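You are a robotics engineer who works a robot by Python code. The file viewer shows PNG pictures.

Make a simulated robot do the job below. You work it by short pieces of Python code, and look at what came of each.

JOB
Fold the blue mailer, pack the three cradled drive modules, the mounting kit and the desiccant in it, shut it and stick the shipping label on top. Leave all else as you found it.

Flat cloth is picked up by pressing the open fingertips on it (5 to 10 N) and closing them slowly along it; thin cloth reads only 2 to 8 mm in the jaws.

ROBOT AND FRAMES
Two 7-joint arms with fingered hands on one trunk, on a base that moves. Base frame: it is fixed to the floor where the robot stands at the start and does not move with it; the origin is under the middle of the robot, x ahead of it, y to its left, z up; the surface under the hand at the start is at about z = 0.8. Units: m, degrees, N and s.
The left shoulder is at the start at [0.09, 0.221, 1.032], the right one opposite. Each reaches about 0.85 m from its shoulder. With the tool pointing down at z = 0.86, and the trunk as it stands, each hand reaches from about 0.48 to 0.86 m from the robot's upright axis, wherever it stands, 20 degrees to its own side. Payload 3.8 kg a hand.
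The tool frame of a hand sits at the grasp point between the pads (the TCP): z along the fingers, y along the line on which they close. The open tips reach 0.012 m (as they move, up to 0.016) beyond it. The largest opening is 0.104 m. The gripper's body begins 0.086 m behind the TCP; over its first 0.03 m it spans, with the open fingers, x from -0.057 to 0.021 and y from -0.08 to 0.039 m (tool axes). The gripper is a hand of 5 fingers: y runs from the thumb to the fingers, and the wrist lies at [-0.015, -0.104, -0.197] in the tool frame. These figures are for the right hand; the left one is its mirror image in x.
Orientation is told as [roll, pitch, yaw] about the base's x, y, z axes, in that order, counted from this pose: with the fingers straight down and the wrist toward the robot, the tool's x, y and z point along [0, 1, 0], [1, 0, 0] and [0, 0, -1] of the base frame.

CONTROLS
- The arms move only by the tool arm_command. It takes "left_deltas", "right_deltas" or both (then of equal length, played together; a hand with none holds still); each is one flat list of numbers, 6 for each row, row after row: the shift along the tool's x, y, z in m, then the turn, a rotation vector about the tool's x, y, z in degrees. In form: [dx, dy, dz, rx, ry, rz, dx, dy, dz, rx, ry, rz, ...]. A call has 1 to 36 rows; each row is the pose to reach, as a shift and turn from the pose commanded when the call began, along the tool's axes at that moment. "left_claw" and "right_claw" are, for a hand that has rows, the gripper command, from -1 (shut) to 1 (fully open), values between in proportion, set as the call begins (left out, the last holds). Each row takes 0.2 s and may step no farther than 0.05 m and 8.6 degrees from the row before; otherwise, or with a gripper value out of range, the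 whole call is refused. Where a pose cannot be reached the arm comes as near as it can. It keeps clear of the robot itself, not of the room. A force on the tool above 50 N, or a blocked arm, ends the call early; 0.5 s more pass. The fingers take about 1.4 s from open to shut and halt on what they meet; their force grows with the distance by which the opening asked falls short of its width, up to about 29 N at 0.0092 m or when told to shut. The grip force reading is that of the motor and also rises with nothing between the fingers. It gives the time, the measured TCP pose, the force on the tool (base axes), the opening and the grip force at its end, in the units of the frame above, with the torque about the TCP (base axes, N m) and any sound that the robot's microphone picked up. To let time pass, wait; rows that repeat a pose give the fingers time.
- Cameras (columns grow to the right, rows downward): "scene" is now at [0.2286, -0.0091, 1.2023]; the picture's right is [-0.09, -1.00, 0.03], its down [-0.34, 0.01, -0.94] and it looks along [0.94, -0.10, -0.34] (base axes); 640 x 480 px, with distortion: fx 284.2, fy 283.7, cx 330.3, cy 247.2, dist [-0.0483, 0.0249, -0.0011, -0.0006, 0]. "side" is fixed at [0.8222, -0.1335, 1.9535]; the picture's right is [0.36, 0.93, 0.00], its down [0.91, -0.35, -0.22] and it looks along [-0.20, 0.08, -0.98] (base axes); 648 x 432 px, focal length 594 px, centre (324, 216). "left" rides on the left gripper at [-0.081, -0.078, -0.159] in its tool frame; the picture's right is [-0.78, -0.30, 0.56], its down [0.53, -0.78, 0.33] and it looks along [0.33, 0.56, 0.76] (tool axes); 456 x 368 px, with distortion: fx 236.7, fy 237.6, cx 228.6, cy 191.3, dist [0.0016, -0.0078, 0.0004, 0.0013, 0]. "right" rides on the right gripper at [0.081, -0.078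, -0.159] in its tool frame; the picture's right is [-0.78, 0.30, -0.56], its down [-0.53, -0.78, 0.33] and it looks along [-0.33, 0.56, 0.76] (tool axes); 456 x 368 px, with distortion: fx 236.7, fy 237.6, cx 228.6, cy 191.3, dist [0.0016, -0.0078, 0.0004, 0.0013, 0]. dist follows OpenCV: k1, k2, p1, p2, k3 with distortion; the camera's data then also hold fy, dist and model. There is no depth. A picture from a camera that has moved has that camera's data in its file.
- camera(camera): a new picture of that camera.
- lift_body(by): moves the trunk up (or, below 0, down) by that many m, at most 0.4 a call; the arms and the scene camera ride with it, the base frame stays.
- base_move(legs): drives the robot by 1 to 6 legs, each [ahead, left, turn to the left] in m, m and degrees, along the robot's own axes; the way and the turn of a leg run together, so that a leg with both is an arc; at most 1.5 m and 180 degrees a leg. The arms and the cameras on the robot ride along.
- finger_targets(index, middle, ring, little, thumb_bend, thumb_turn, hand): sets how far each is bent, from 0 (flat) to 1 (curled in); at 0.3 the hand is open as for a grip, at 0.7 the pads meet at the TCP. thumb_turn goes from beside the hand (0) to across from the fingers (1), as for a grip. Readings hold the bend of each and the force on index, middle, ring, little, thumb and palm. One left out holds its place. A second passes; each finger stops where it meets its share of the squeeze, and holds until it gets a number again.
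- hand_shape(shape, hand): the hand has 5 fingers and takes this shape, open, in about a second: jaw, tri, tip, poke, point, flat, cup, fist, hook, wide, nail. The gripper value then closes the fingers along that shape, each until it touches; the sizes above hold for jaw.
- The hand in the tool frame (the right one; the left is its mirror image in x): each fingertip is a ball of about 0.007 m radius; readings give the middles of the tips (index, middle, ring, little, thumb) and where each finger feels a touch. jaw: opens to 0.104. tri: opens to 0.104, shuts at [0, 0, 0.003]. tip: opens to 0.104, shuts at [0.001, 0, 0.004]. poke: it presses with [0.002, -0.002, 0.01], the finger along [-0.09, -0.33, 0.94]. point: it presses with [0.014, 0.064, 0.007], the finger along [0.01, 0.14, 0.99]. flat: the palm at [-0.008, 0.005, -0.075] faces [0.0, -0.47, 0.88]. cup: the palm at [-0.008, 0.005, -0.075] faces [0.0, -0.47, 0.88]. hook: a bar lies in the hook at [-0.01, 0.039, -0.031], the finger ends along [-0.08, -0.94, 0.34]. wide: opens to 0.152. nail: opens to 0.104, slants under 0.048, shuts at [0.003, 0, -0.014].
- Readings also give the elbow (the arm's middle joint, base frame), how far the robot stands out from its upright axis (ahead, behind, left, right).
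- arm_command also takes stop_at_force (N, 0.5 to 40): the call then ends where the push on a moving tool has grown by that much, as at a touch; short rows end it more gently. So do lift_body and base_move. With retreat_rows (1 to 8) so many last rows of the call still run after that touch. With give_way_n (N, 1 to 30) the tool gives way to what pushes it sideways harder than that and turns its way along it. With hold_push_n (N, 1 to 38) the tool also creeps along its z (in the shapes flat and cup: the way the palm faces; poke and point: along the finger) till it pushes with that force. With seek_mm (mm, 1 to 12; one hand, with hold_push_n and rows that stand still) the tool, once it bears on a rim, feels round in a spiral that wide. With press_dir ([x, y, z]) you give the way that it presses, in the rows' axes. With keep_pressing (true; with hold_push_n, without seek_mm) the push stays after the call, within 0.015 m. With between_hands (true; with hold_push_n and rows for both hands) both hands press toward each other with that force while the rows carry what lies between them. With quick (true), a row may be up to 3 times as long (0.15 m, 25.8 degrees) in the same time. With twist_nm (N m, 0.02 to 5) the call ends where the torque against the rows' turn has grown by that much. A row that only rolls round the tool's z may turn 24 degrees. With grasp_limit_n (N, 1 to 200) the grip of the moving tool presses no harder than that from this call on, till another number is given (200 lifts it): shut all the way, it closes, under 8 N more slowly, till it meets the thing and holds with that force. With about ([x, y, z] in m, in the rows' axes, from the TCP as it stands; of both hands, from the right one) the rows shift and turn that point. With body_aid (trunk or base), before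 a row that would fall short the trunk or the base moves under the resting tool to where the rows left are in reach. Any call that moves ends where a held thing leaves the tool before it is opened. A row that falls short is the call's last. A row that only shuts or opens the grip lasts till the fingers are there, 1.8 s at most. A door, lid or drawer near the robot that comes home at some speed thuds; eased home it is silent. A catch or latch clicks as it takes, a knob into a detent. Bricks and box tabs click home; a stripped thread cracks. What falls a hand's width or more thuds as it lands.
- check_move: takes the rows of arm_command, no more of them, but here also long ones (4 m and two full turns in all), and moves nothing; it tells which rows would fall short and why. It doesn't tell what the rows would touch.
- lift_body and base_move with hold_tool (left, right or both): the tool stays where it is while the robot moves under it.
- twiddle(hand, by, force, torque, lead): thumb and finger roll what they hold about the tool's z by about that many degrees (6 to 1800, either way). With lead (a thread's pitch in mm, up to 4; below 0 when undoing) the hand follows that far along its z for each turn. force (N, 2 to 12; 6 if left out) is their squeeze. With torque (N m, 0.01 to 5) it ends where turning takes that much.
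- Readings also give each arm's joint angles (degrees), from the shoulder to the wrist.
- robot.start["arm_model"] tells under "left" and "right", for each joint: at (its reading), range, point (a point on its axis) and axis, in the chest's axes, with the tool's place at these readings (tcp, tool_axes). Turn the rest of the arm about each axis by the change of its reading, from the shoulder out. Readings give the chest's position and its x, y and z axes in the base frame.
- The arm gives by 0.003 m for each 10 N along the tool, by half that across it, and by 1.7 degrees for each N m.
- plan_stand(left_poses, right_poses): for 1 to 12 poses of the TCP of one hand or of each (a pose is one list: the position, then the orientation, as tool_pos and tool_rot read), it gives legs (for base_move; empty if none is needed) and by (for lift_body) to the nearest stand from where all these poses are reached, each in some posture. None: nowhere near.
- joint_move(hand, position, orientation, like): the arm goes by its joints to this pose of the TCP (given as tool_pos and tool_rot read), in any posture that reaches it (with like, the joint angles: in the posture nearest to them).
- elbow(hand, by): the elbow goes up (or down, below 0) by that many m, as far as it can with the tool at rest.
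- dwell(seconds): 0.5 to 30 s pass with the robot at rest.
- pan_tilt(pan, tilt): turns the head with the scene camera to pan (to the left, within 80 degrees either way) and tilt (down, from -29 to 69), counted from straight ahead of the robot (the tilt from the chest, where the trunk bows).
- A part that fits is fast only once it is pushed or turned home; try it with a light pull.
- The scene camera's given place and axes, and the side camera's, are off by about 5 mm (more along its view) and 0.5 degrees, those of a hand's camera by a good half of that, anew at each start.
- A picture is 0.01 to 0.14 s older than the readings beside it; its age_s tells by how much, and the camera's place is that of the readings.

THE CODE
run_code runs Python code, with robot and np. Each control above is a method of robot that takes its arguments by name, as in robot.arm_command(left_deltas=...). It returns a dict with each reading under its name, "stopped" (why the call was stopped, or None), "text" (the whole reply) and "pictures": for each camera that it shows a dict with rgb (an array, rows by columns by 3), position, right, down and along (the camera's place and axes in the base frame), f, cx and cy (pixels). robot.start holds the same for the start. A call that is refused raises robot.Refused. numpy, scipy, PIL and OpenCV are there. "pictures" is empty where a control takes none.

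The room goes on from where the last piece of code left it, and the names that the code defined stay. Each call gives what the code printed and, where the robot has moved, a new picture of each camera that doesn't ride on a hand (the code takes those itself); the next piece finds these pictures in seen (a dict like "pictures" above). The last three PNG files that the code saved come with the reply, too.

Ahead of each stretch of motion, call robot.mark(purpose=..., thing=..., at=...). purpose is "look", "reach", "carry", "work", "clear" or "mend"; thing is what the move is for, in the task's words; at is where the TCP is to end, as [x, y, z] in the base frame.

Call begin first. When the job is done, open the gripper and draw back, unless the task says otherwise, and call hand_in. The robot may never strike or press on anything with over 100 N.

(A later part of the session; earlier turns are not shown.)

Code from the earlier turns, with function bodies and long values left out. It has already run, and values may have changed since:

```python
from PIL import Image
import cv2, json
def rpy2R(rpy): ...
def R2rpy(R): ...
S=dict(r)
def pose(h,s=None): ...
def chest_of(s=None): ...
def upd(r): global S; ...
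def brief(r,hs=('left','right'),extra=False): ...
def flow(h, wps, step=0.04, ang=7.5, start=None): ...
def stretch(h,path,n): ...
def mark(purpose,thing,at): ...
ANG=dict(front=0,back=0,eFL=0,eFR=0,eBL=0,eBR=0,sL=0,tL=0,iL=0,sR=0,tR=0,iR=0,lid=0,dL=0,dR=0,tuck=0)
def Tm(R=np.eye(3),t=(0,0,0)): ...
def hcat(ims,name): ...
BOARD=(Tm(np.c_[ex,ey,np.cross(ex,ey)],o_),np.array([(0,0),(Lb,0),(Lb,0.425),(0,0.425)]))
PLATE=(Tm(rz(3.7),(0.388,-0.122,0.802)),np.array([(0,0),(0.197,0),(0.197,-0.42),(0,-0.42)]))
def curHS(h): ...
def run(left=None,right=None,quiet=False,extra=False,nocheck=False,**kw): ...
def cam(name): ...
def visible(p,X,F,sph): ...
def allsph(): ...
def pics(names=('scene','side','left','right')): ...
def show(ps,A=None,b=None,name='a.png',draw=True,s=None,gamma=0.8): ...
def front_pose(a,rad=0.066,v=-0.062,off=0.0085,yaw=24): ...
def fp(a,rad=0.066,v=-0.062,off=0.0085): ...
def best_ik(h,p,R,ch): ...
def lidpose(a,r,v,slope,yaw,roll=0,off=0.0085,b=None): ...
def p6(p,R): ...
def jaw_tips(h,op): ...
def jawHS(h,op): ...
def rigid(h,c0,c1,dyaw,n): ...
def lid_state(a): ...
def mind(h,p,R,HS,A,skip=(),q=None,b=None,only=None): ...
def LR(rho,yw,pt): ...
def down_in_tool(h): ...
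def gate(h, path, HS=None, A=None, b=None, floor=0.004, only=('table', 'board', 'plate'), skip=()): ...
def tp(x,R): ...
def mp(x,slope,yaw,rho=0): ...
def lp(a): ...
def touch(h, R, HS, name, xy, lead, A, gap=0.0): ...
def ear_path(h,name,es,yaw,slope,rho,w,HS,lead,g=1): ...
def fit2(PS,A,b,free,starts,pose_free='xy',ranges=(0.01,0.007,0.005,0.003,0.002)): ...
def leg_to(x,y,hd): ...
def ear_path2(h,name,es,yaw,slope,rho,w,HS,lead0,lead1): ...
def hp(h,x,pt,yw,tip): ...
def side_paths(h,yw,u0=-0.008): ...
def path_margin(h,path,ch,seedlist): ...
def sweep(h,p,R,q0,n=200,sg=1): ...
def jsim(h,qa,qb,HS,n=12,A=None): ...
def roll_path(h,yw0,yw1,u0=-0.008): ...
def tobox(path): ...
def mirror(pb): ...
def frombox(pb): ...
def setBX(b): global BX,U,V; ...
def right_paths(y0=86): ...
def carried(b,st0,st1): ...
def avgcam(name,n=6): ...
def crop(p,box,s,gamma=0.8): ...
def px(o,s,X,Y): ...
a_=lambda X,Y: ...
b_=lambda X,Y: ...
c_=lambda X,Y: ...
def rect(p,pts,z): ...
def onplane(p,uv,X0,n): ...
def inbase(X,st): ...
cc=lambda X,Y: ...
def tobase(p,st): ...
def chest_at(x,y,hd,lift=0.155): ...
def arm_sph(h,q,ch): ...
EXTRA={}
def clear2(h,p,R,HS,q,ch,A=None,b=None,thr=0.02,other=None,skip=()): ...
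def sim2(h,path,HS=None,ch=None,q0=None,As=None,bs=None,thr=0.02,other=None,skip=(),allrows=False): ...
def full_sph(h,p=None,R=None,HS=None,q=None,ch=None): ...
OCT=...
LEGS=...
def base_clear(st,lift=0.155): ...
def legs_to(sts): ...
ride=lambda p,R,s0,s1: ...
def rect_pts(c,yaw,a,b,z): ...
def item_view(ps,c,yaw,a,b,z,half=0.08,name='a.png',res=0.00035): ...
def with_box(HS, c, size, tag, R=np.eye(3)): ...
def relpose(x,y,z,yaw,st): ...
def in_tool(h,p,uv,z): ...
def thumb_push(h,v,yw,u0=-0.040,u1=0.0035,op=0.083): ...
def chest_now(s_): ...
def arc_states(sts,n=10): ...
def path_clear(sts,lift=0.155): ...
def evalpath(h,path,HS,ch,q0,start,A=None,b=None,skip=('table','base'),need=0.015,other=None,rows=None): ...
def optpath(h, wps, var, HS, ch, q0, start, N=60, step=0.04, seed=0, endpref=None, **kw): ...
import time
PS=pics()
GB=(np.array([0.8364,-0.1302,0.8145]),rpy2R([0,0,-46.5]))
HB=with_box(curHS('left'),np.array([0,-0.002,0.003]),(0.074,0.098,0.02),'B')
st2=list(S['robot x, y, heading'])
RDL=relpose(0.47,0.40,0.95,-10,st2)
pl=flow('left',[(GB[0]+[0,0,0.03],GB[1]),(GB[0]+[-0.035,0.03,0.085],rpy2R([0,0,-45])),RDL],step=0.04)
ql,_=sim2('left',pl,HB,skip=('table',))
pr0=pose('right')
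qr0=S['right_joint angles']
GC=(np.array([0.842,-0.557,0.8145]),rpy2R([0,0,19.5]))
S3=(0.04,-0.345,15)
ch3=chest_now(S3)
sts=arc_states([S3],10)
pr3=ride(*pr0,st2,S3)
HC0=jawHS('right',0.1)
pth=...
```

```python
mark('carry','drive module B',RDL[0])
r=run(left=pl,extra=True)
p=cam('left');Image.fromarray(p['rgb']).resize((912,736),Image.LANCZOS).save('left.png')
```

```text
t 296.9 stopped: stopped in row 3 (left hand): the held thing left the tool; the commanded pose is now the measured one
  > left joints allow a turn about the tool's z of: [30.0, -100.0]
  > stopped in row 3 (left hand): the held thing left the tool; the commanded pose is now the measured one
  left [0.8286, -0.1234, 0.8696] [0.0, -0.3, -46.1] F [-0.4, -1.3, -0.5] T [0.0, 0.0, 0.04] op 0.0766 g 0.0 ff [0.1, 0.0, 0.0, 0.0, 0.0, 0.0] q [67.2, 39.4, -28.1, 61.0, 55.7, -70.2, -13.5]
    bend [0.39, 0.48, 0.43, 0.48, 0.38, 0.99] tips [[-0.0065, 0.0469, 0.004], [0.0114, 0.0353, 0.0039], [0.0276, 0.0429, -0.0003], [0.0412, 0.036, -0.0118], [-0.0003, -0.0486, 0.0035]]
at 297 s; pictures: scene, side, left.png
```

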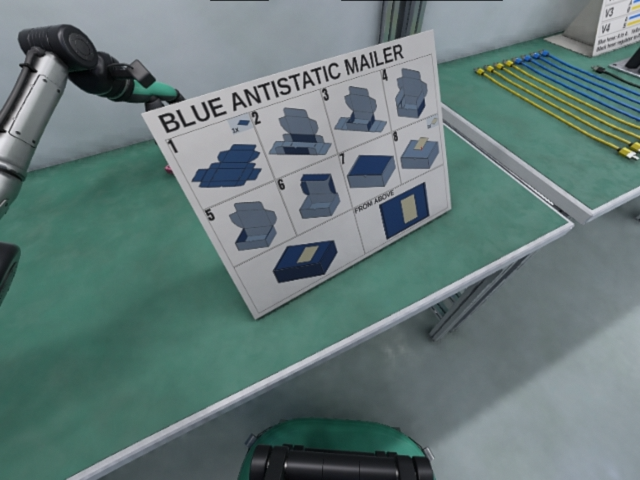

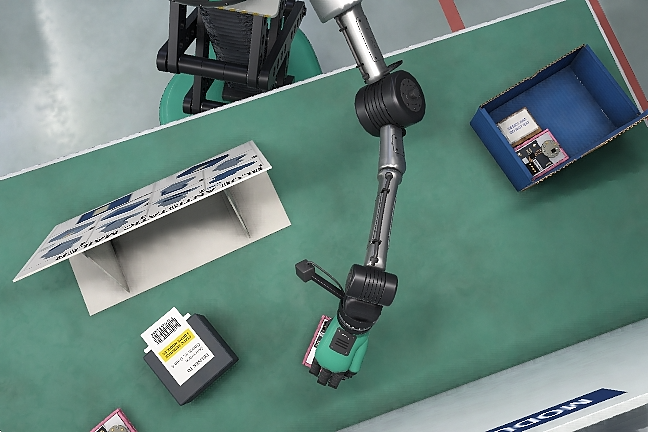

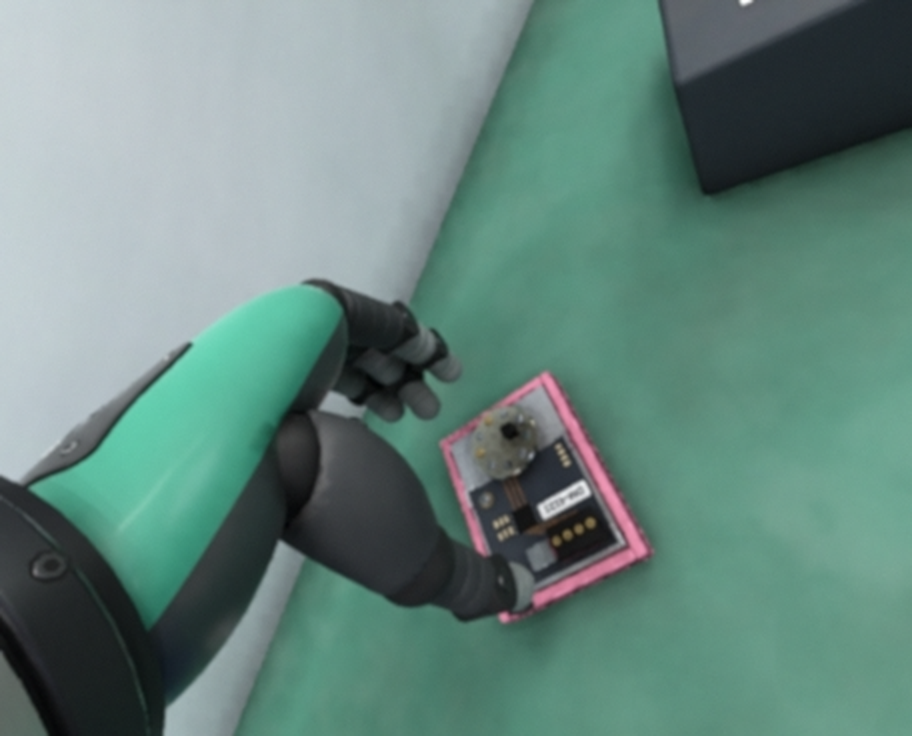

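```python
print(r['text'][:900])
pL=avgcam('left',8);pS=avgcam('side',6)
crop(pL,(205,170,345,325),7).save('c.png')
item_view([pL,PS[2],pS],(0.8364,-0.1302),43.5,0.074,0.098,0.815,half=0.075,res=0.0003)
```

```text
clock: 296.9
left_tool_pos: [0.8286, -0.1234, 0.8696]
left_tool_rot: [0.0, -0.3, -46.1]
left_contact_force: [-0.4, -1.3, -0.5]
left_ft_torque: [0.0, 0.0, 0.04]
left_opening: 0.0766
left_grip_force: 0.0
left_shape: wide
left_bend: [0.39, 0.48, 0.43, 0.48, 0.38, 0.99]
left_finger forces: [0.1, 0.0, 0.0, 0.0, 0.0, 0.0]
left_fingertips: [[-0.0065, 0.0469, 0.004], [0.0114, 0.0353, 0.0039], [0.0276, 0.0429, -0.0003], [0.0412, 0.036, -0.0118], [-0.0003, -0.0486, 0.0035]]
left_joint angles: [67.2, 39.4, -28.1, 61.0, 55.7, -70.2, -13.5]
left_elbow: [0.4853, 0.1234, 0.9913]
right_tool_pos: [0.3365, -0.6748, 1.2001]
right_tool_rot: [0.2, -55.1, -35.4]
right_contact_force: [0.3, 0.5, 0.6]
right_ft_torque: [0.0, 0.03, -0.03]
right_opening: 0.0326
right_grip_force: 0.1
right_shape: jaw
right_bend: [0.58, 0.58, 0.58, 0.58, 0.56, 1.0]
right_finger forces: [0.1, 0.1, 0.0, 0.0, 0.0, 0.0]
right_fingertips:
at 299 s; pictures: c.png, a.png
```

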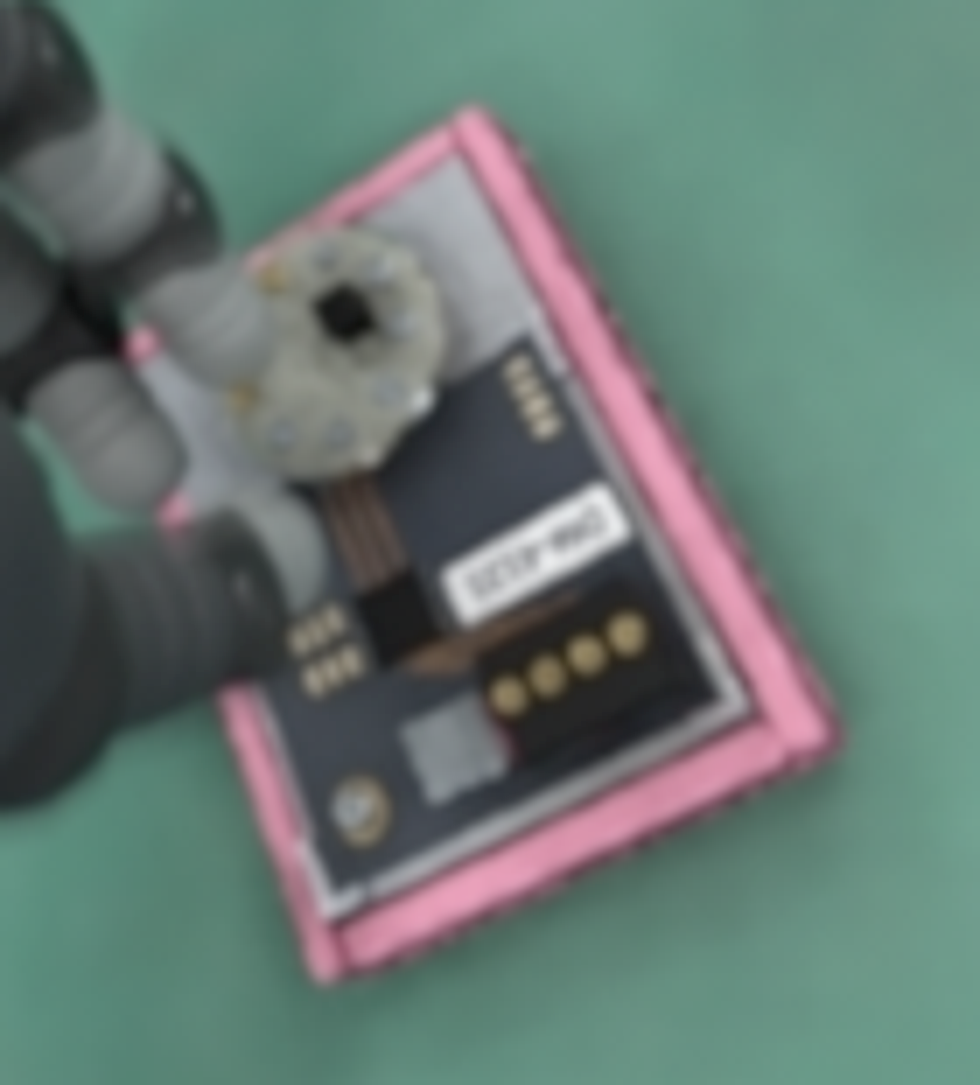

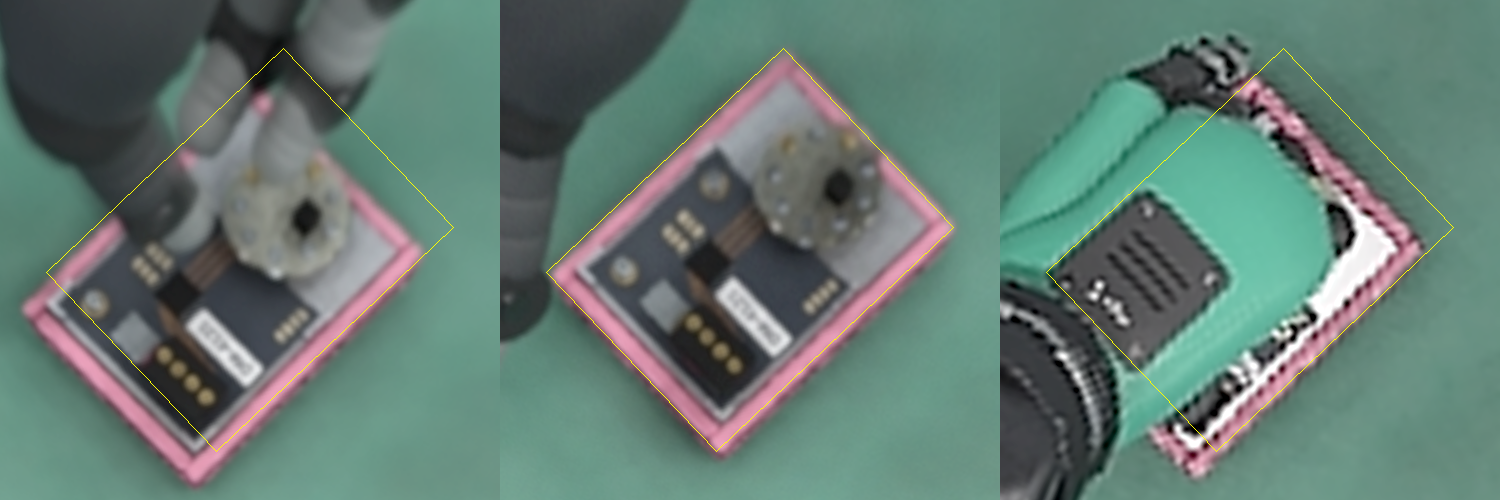

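```python
Rg=rpy2R([0,-1.5,-46.4]);T=np.array([[-0.0059,0.0523,0.0048],[0.0103,0.0515,0.004],[0.0005,-0.0575,0.0025]]);print((T@Rg.T)[:,2])
GB=(np.array([0.8298,-0.1243,0.8128]),Rg)
mark('mend','drive module B',GB[0])
p0,_=pose('left');up=(GB[0]+[0,0,0.036],Rg)
r=run(left=stretch('left',[up],6),left_claw=0.6,extra=True)
```

```text
[-0.0034 -0.0027 -0.004 ]
t 301.0 stopped: None
  > left joints allow a turn about the tool's z of: [30.0, -100.0]
  left [0.8286, -0.123, 0.8475] [-0.2, -1.4, -46.1] F [-0.3, 0.0, -0.1] T [-0.03, 0.01, 0.03] op 0.1236 g 0.1 ff [0.0, 0.0, 0.0, 0.1, 0.0, 0.0] q [64.4, 39.2, -27.5, 60.9, 56.0, -66.8, -14.4]
    bend [0.26, 0.25, 0.24, 0.24, 0.01, 1.0] tips [[-0.0059, 0.0667, -0.003], [0.0109, 0.068, -0.0007], [0.029, 0.0683, -0.0035], [0.0417, 0.0624, -0.021], [0.0007, -0.0681, -0.0035]]
at 301 s; pictures: scene, side
```

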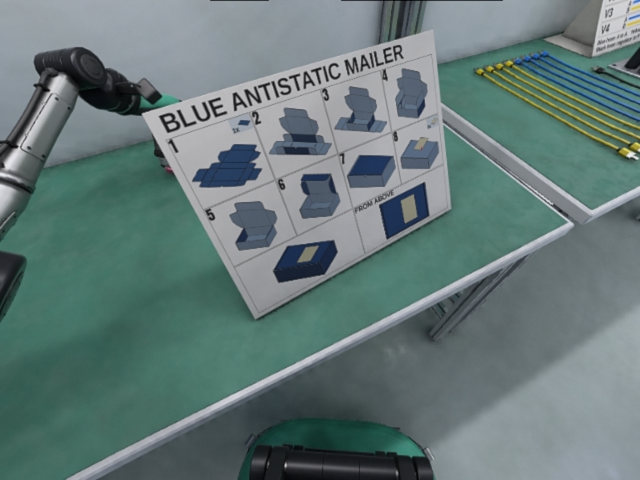

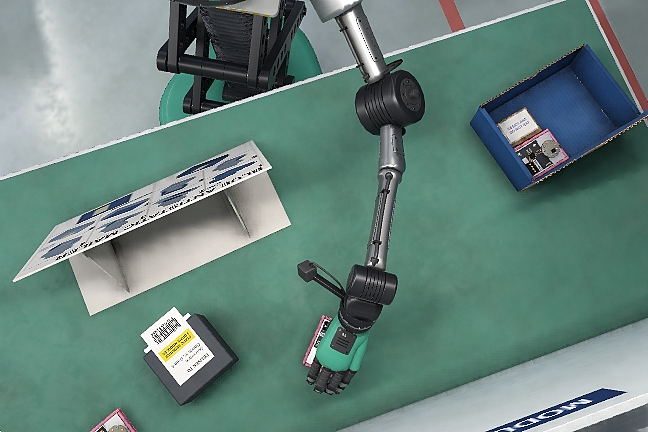

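```python
pL2=avgcam('left',5)
r=run(left=flow('left',[GB],step=0.013),extra=True)
pL3=avgcam('left',5)
ims=[]
for z in(0.811,0.815):
    item_view([pL,pL2,pL3],(0.8275,-0.1224),43.6,0.074,0.098,z,half=0.07,res=0.0003,name='z%d.png'%(z*1000))
```

```text
t 302.1 stopped: None
  > left joints allow a turn about the tool's z of: [30.0, -100.0]
  left [0.8295, -0.126, 0.8139] [-0.1, -1.9, -46.6] F [-0.2, 0.9, -0.9] T [0.06, 0.0, 0.01] op 0.1226 g 0.1 ff [0.0, 0.0, 0.0, 0.0, 0.0, 0.1] q [62.0, 37.8, -27.4, 58.5, 56.0, -62.5, -16.7]
    bend [0.26, 0.25, 0.24, 0.19, 0.0, 0.98] tips [[-0.0059, 0.0667, -0.003], [0.0109, 0.068, -0.0007], [0.029, 0.0683, -0.0035], [0.0425, 0.0656, -0.0247], [-0.0001, -0.0685, -0.0037]]
at 302 s; pictures: scene, side, z811.png, z815.png
```

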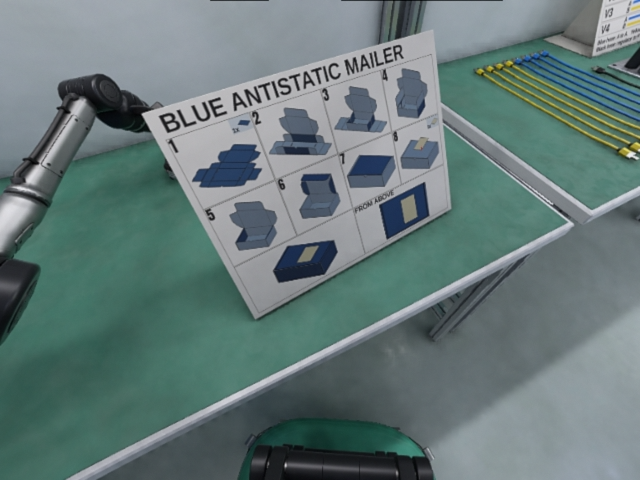

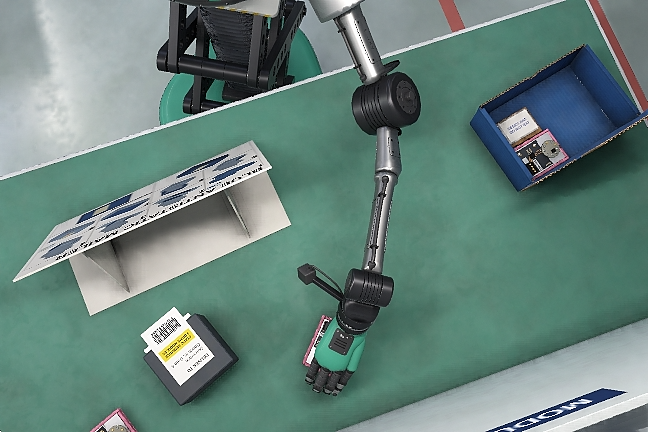

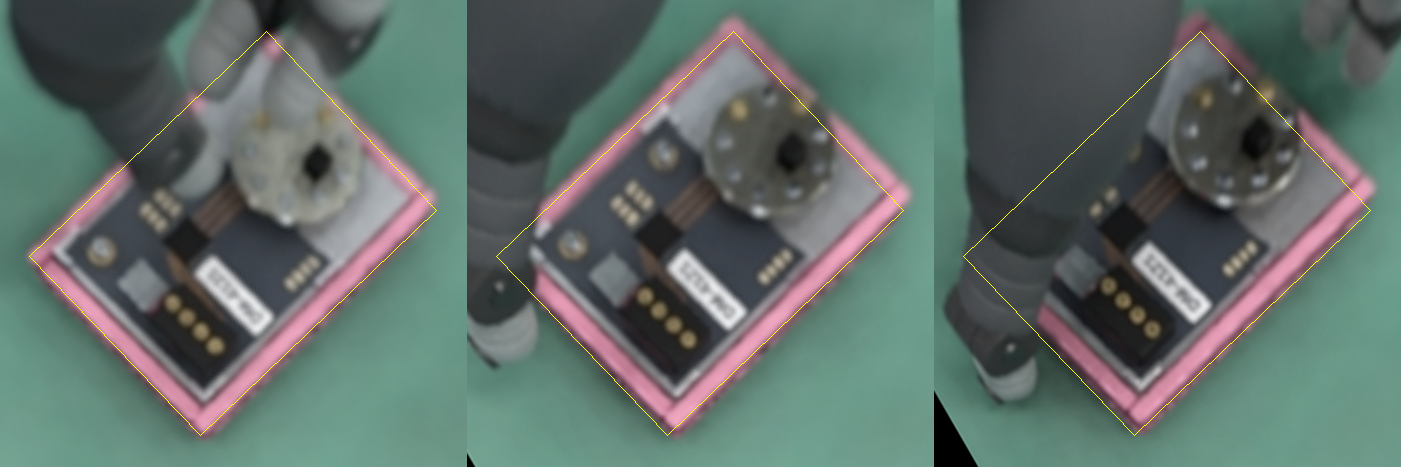

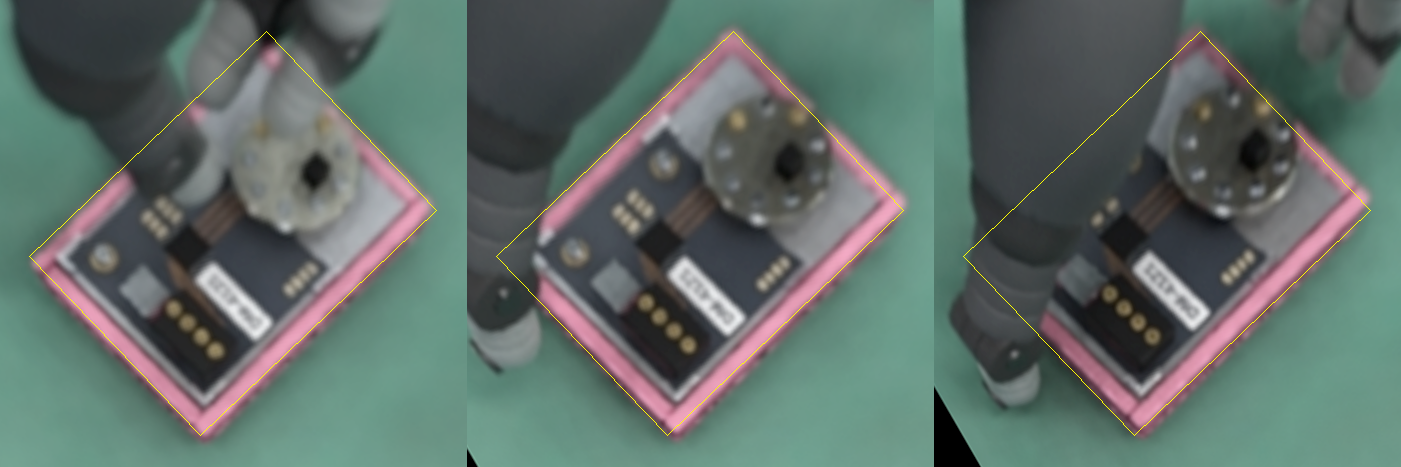

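```python
g=(np.array([0.8298,-0.1243,0.8118]),Rg)
r=run(left=[g]*6,left_claw=-1,grasp_limit_n=12,extra=True)
p=cam('left');crop(p,(170,140,340,340),5).save('c.png')
print([ (k,S[k]) for k in S if 'touch' in k])
```

```text
t 303.8 stopped: None
  > left joints allow a turn about the tool's z of: [30.0, -100.0]
  left [0.8308, -0.1235, 0.812] [0.3, -1.1, -46.6] F [0.4, 0.1, -0.5] T [-0.01, 0.05, 0.02] op 0.0951 g 7.9 ff [1.2, 0.0, 0.2, 0.0, 1.1, 0.1] q [62.5, 37.5, -27.8, 57.5, 55.6, -62.8, -17.1]
    bend [0.37, 0.35, 0.38, 0.28, 0.3, 0.97] tips [[-0.0065, 0.0494, 0.0025], [0.0116, 0.0536, 0.0036], [0.0281, 0.0504, 0.0004], [0.0429, 0.0589, -0.0203], [-0.0003, -0.0624, 0.0005]]
[('left_touch', [[-0.0056, 0.0438, 0.0023], None, None, None, [0.0007, -0.0534, -0.0032]]), ('right_touch', [[0.008, 0.0069, 0.0038], [-0.0111, 0.0048, 0.0033], [-0.0271, 0.004, -0.0005], [-0.0416, 0.0023, -0.0125], [-0.0003, -0.0024, 0.0015]])]
at 304 s; pictures: scene, side, c.png
```

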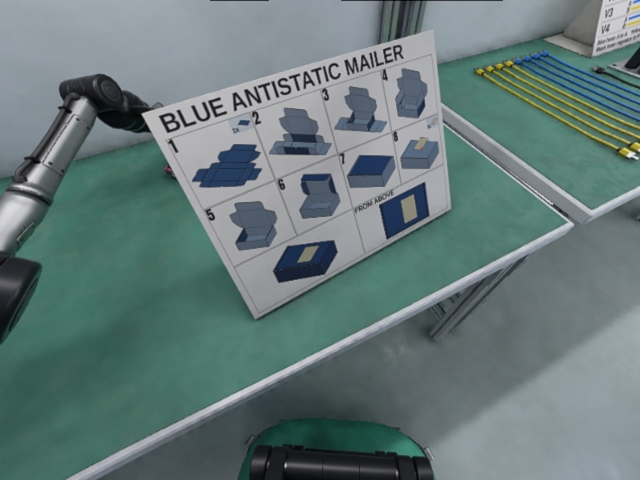

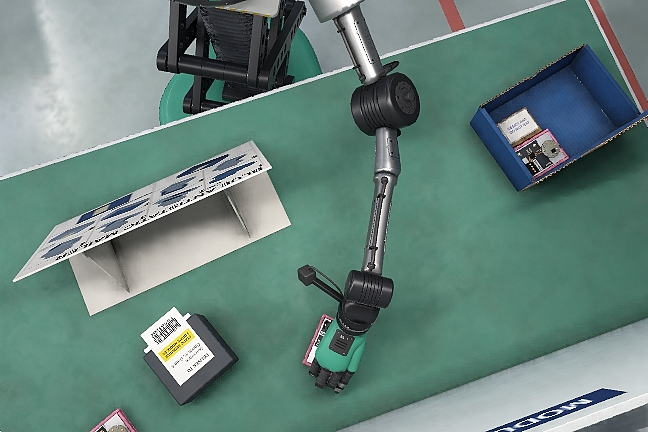

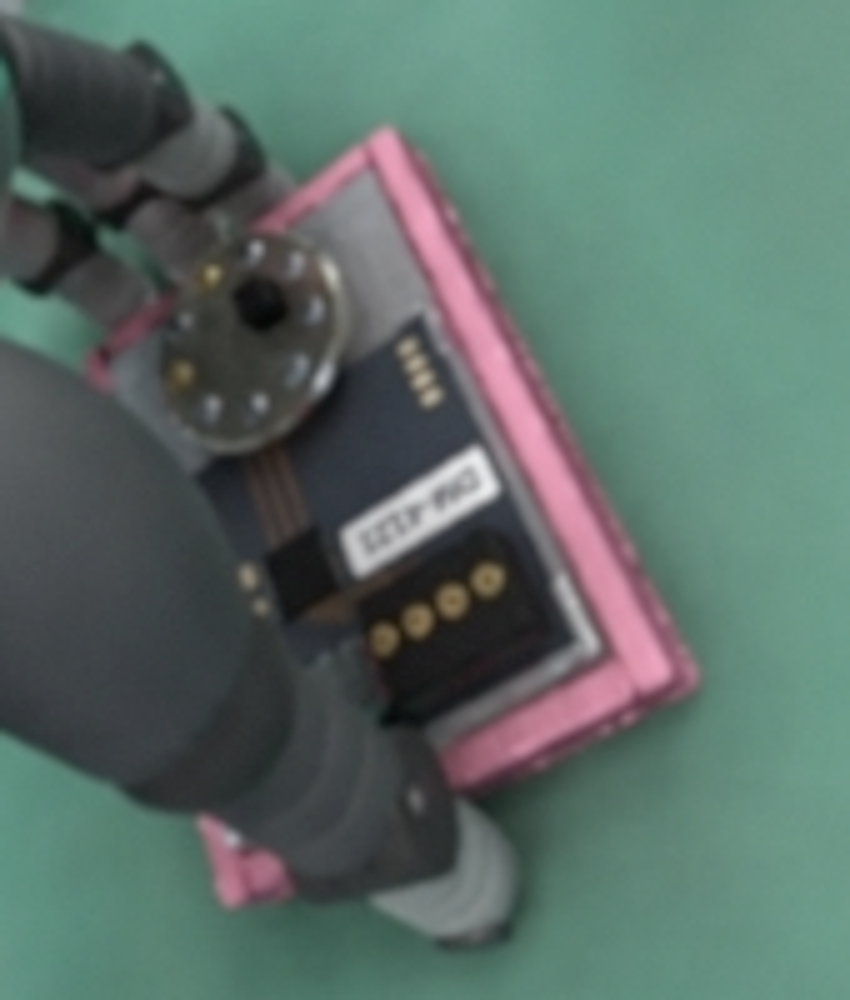

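```python
Rg=rpy2R([0,0.8,-46.5]);yh=Rg[:,1].copy();yh[2]=0
g=(np.array([0.8303,-0.1238,0.8122])-0.013*yh,Rg);p0=pose('left')
r=run(left=[p0,p0,((p0[0]+g[0])/2,Rg),g],left_claw=0.68,extra=True)
r=run(left=[g]*8,left_claw=-1,grasp_limit_n=12,extra=True)
p=cam('left');crop(p,(150,130,340,340),5).save('c.png')
print(S['left_touch'])
```

```text
t 306.2 stopped: None
  > left joints allow a turn about the tool's z of: [30.0, -100.0]
  left [0.8211, -0.1142, 0.8125] [0.3, 0.6, -46.6] F [-1.1, 0.0, 0.5] T [-0.04, 0.02, -0.01] op 0.1285 g 0.0 ff [0.0, 0.0, 0.0, 0.1, 0.1, 0.0] q [61.4, 39.2, -27.7, 60.4, 55.7, -65.3, -15.5]
    bend [0.24, 0.23, 0.22, 0.17, 0.0, 1.0] tips [[-0.0061, 0.0696, -0.0041], [0.0117, 0.071, -0.0037], [0.028, 0.0721, -0.0075], [0.0431, 0.0657, -0.0259], [-0.0002, -0.071, -0.0063]]
t 308.3 stopped: None
  > left joints allow a turn about the tool's z of: [30.0, -100.0]
  left [0.8212, -0.1143, 0.8124] [-0.3, 0.6, -46.0] F [0.4, 0.1, 1.3] T [0.0, 0.02, -0.04] op 0.1023 g 11.8 ff [4.8, 2.0, 1.8, 0.1, 8.7, 0.1] q [61.3, 39.1, -27.5, 60.2, 55.9, -65.3, -15.2]
    bend [0.31, 0.3, 0.31, 0.35, 0.33, 0.97] tips [[-0.0059, 0.0598, 0.0008], [0.0103, 0.0597, 0.0024], [0.0277, 0.0579, -0.0004], [0.0415, 0.0528, -0.0167], [-0.0012, -0.0507, 0.0039]]
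[[-0.0062, 0.0553, -0.0004], [0.0112, 0.0538, 0.0027], [0.0272, 0.0533, -0.0005], None, [-0.0014, -0.0436, 0.0005]]
at 308 s; pictures: scene, side, c.png
```

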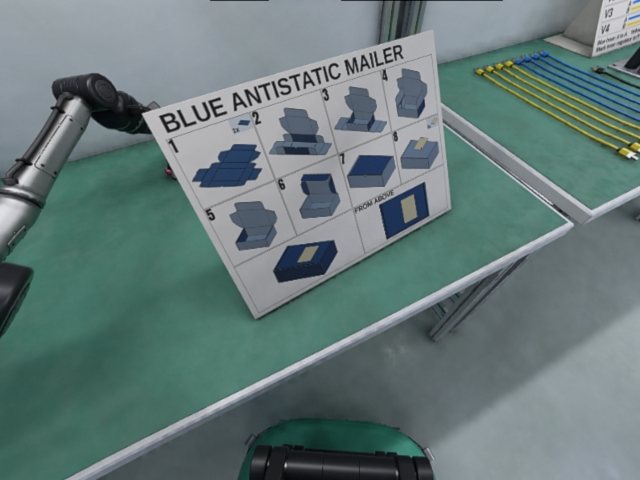

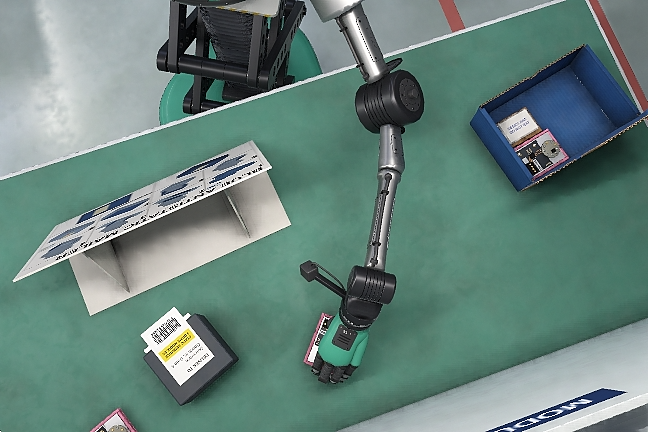

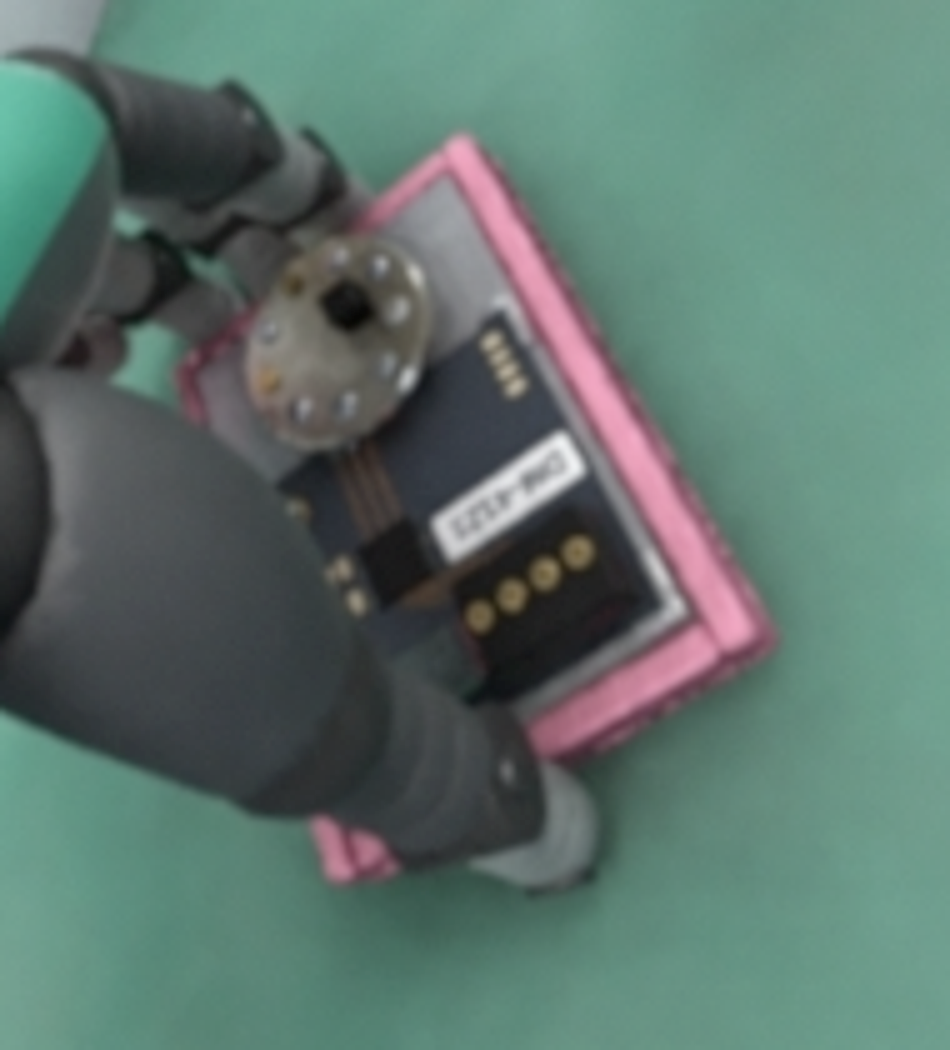

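```python
mark('carry','drive module B',g[0]+[0,0,0.012])
r=run(left=[(g[0]+[0,0,z],Rg) for z in(0.002,0.005,0.009,0.012)],extra=True)
p=cam('left');crop(p,(150,130,340,340),5).save('c.png')
print(S['left_touch'])
```

```text
t 309.6 stopped: None
  > left joints allow a turn about the tool's z of: [30.0, -100.0]
  left [0.8211, -0.1119, 0.8229] [0.0, 1.2, -46.6] F [-0.6, -0.1, -0.8] T [-0.02, 0.05, -0.02] op 0.1009 g 12.9 ff [4.8, 2.7, 1.7, 0.0, 9.0, 0.0] q [62.5, 39.3, -27.7, 60.3, 55.8, -67.0, -15.4]
    bend [0.3, 0.3, 0.31, 0.34, 0.32, 0.98] tips [[-0.0064, 0.06, 0.0021], [0.0104, 0.0585, 0.004], [0.0277, 0.0579, -0.0004], [0.0431, 0.0532, -0.0175], [0.0006, -0.0504, 0.0043]]
[[-0.0064, 0.0543, -0.0003], [0.011, 0.0524, 0.004], [0.0287, 0.0512, -0.0009], None, [0.0002, -0.0442, -0.0004]]
at 310 s; pictures: scene, side, c.png
```

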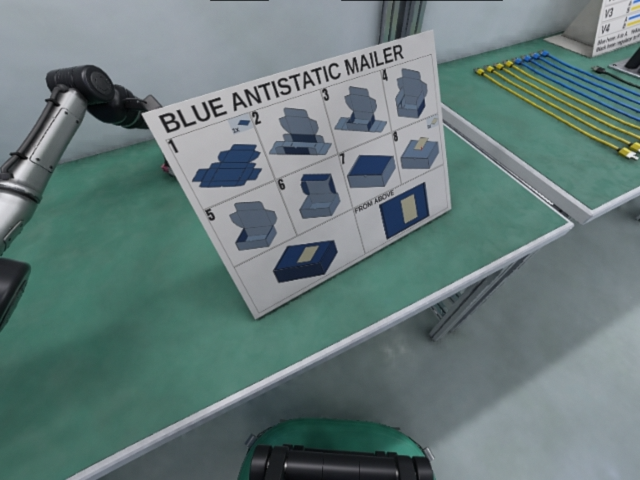

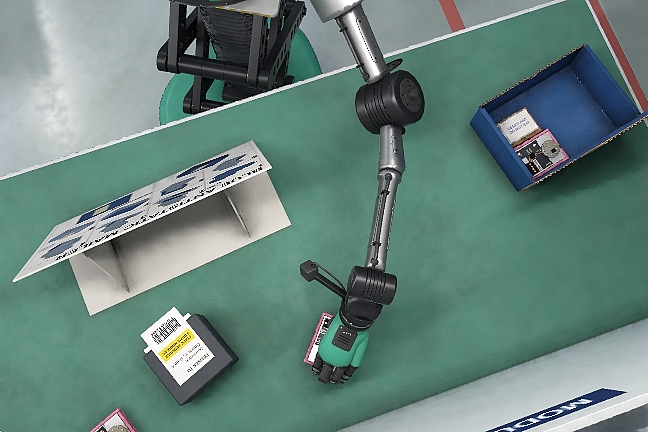

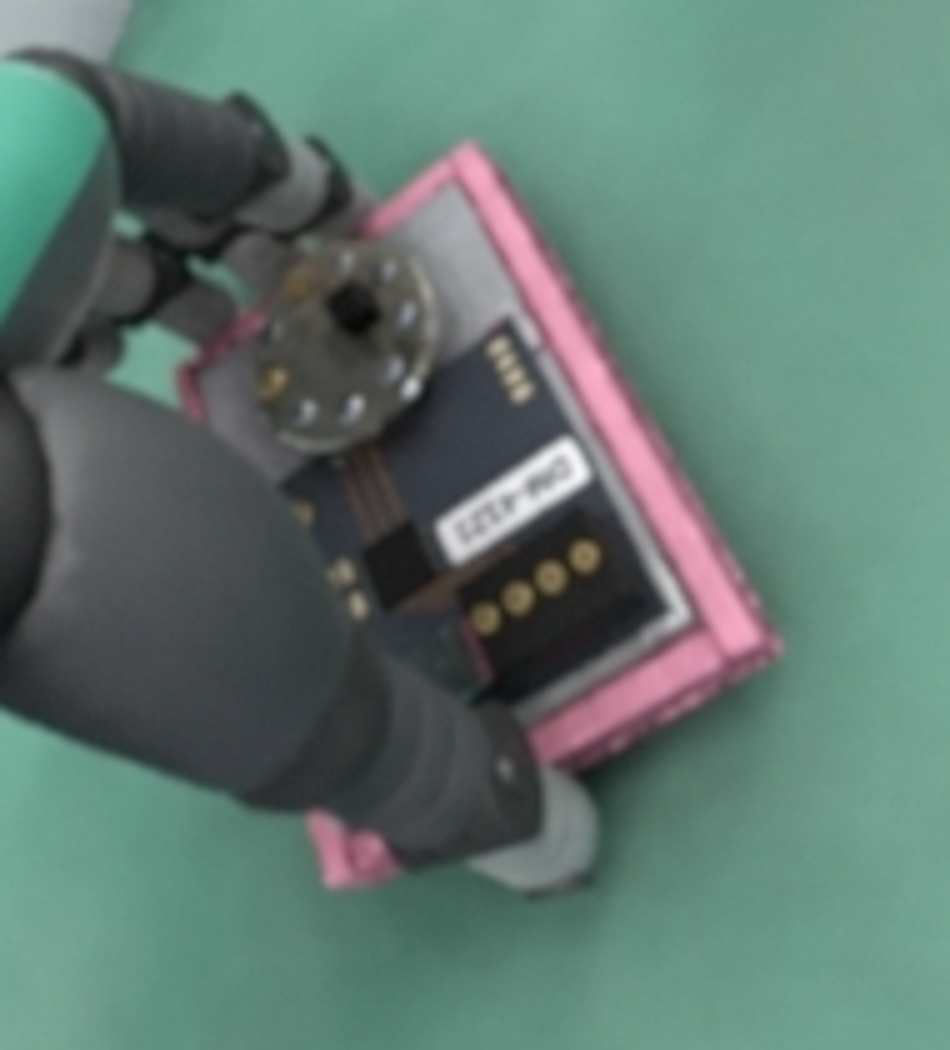

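```python
pB0=avgcam('left',3)
HB=with_box(curHS('left'),np.array([0,0.005,0.004]),(0.074,0.098,0.016),'B')
RDL=relpose(0.50,0.38,0.86,-12,st2);p0=pose('left')
pl=flow('left',[(p0[0]+[-0.02,0.018,0.022],rpy2R([0,0,-46.5])),RDL],step=0.03)
ql,_=sim2('left',pl,HB,skip=('table',));print(len(pl),ql.round())
sts=arc_states([S3],10)
_,w=sim2('left',[ride(*RDL,st2,s_) for s_ in sts],HB,[chest_now(s_) for s_ in sts],ql,thr=0.04,skip=('table',))
print([ride(*RDL,st2,s_)[0].round(2).tolist() for s_ in sts])
mark('carry','drive module B',RDL[0])
r=run(left=pl,extra=True);print(S['left_touch'])
pB1=avgcam('left',3)
hcat([crop(x,(150,130,340,340),3.5) for x in(pB0,pB1)],'c.png')
```

```text
l 6 [ 0.665 -0.014  0.86 ] e0 j4:30 el [0.38 0.31 1.03] 
7 [  3.  75.   9. 114.  71. -60.  10.]
l 9 [0.425 0.151 0.86 ] e0 j4:30 el [-0.01  0.17  1.03] 
[[0.65, 0.01, 0.86], [0.63, 0.03, 0.86], [0.61, 0.06, 0.86], [0.59, 0.08, 0.86], [0.56, 0.09, 0.86], [0.54, 0.11, 0.86], [0.51, 0.12, 0.86], [0.48, 0.14, 0.86], [0.45, 0.14, 0.86], [0.42, 0.15, 0.86]]
t 311.5 stopped: None
  > left joints allow a turn about the tool's z of: [180.0, -160.0]
  left [0.6654, -0.0159, 0.8597] [0.1, -0.1, -44.4] F [0.2, 0.3, -0.7] T [0.01, 0.03, 0.0] op 0.1009 g 12.1 ff [4.6, 2.7, 1.5, 0.1, 8.7, 0.0] q [4.3, 73.8, 8.3, 113.9, 69.6, -61.0, 9.8]
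    bend [0.3, 0.3, 0.31, 0.34, 0.32, 0.98] tips [[-0.0064, 0.06, 0.0021], [0.0104, 0.0585, 0.004], [0.0277, 0.0579, -0.0004], [0.0431, 0.0532, -0.0175], [0.0006, -0.0504, 0.0043]]
[[-0.0052, 0.0546, 0.0], [0.0113, 0.0524, 0.0048], [0.027, 0.0523, 0.0012], None, [0.0, -0.0438, 0.0015]]
at 312 s; pictures: scene, side, c.png
```

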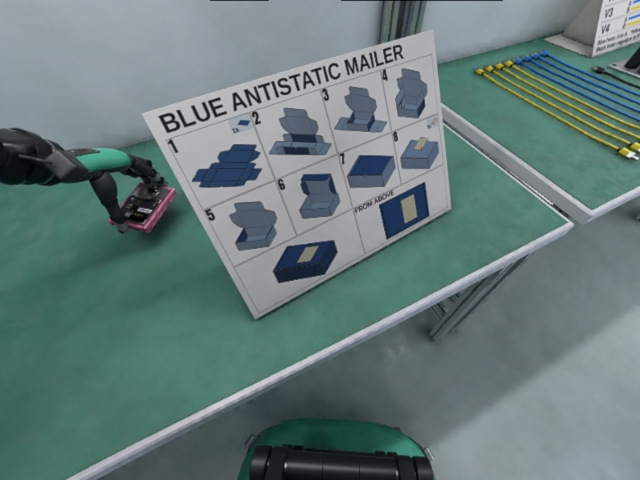

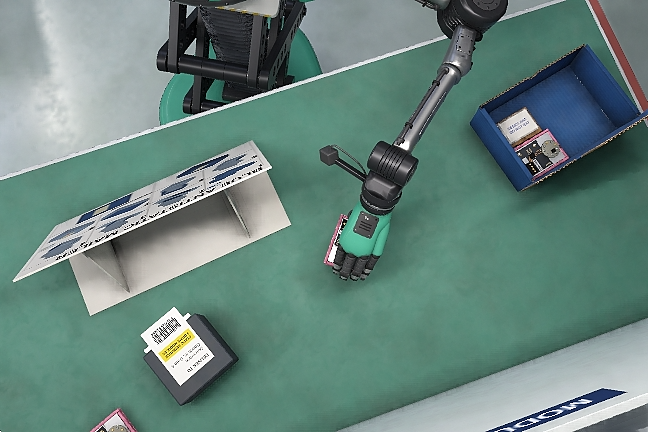

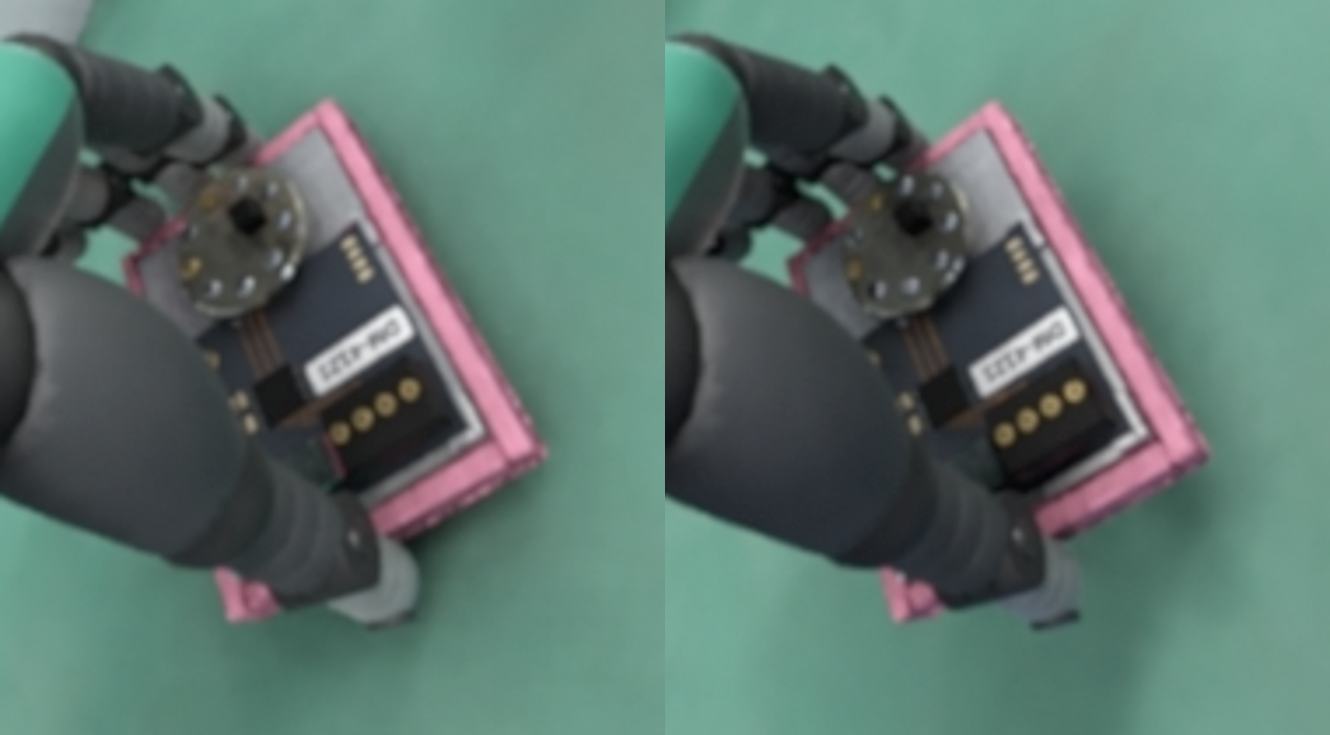

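```python
def held_shift(pa,pb,pts=None):
    ga,gb=[cv2.resize(cv2.cvtColor(np.asarray(x['rgb']).astype(np.uint8),cv2.COLOR_RGB2GRAY),None,fx=3,fy=3,interpolation=cv2.INTER_CUBIC).astype(np.float32) for x in(pa,pb)]
    o=[]
    for c in pts:
        u,v=int(c[0]*3),int(c[1]*3);T=ga[v-21:v+22,u-21:u+22];m=cv2.matchTemplate(gb[v-39:v+40,u-39:u+40],T,cv2.TM_CCOEFF_NORMED);j,i=np.unravel_index(m.argmax(),m.shape)
        f=lambda a,b,c:0.5*(a-c)/(a-2*b+c)
        o.append(((i+f(*m[j,i-1:i+2])-18)/3,(j+f(*m[j-1:j+2,i])-18)/3) if 0<i<36 and 0<j<36 else (np.nan,np.nan))
    return np.array(o)
ptsB=np.array([(330,110),(350,260),(365,345),(375,410),(535,450),(240,605),(280,400),(355,540)])/3.5+[150,130]
print(held_shift(pB0,pB1,ptsB).round(2).T)
t0=S['clock'];pB2=avgcam('left',3);print(held_shift(pB1,pB2,ptsB).round(2).T)
time.sleep(2.0);pB3=avgcam('left',3);print(held_shift(pB2,pB3,ptsB).round(2).T)
r=robot.camera(camera='left');print(t0,r['clock'],r['left_touch'],r['left_finger forces'])
```

```text
[[ 0.12 -0.04 -0.12 -0.09 -0.87 -0.63  0.02 -0.19]
 [ 0.25  0.6   0.55  0.38  0.38 -0.11  0.44 -0.69]]
[[-0.   -0.01 -0.   -0.    0.   -0.01 -0.01 -0.  ]
 [-0.    0.   -0.    0.    0.   -0.01  0.   -0.  ]]
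[[ 0.   -0.   -0.   -0.   -0.   -0.   -0.02  0.01]
 [-0.   -0.   -0.    0.   -0.01 -0.01 -0.01  0.01]]
Traceback (most recent call last):
  File "code167", line 14, in <module>
    r=robot.camera(camera='left');print(t0,r['clock'],r['left_touch'],r['left_finger forces'])
                                           ~^^^^^^^^^
KeyError: 'clock'
at 312 s; pictures: none, as the robot has not moved
```

```python
st2=list(S['robot x, y, heading']);pr0=pose('right')
mark('reach','drive module C',ride(*pr0,st2,S3)[0])
r=upd(robot.base_move(legs=legs_to([S3])));brief(r,extra=True);print(S['robot x, y, heading'],S['left_touch'])
pB2=avgcam('left',3);print(held_shift(pB1,pB2,ptsB).round(2).T)
pR=avgcam('right',3)
hcat([crop(pB2,(150,130,340,340),3.5),crop(pR,(0,0,456,368),2)],'c.png')
```

```text
t 314.1 stopped: None
  left [0.4261, 0.149, 0.8602] [-0.1, 0.0, 2.6] F [-0.1, 0.1, -0.5] T [-0.03, 0.01, -0.02] op 0.1009 g 12.1 ff [4.7, 2.9, 1.8, 0.1, 9.1, 0.1] q [4.1, 73.7, 8.6, 114.0, 69.7, -61.1, 9.7]
    bend [0.31, 0.3, 0.31, 0.34, 0.32, 0.98] tips [[-0.0072, 0.0596, 0.0017], [0.0104, 0.0585, 0.004], [0.0277, 0.0579, -0.0004], [0.0431, 0.0532, -0.0175], [0.0006, -0.0504, 0.0043]]
  right [0.6838, -0.5402, 1.2014] [0.1, -55.3, 11.6] F [-0.6, 0.2, 0.1] T [0.02, -0.01, -0.01] op 0.0326 g 0.1 ff [0.0, 0.1, 0.0, 0.0, 0.0, 0.0] q [60.4, 94.0, -26.9, 125.2, 32.6, -40.0, 66.6]
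    bend [0.58, 0.58, 0.58, 0.58, 0.56, 1.0] tips [[0.0061, 0.0218, 0.0045], [-0.0113, 0.0217, 0.0043], [-0.0276, 0.0239, 0.0004], [-0.0419, 0.0253, -0.012], [-0.0001, -0.023, 0.0016]]
[0.039, -0.3417, 14.7] [[-0.0075, 0.055, 0.0003], [0.0115, 0.0534, 0.0042], [0.0269, 0.0532, 0.0006], None, [0.0004, -0.0435, 0.0013]]
[[ 0.05 -0.17 -0.19   nan -0.26 -0.44 -0.28 -0.13]
 [-0.38 -0.09  0.08   nan  0.66  3.01  0.01  0.64]]
at 314 s; pictures: scene, side, c.png
```

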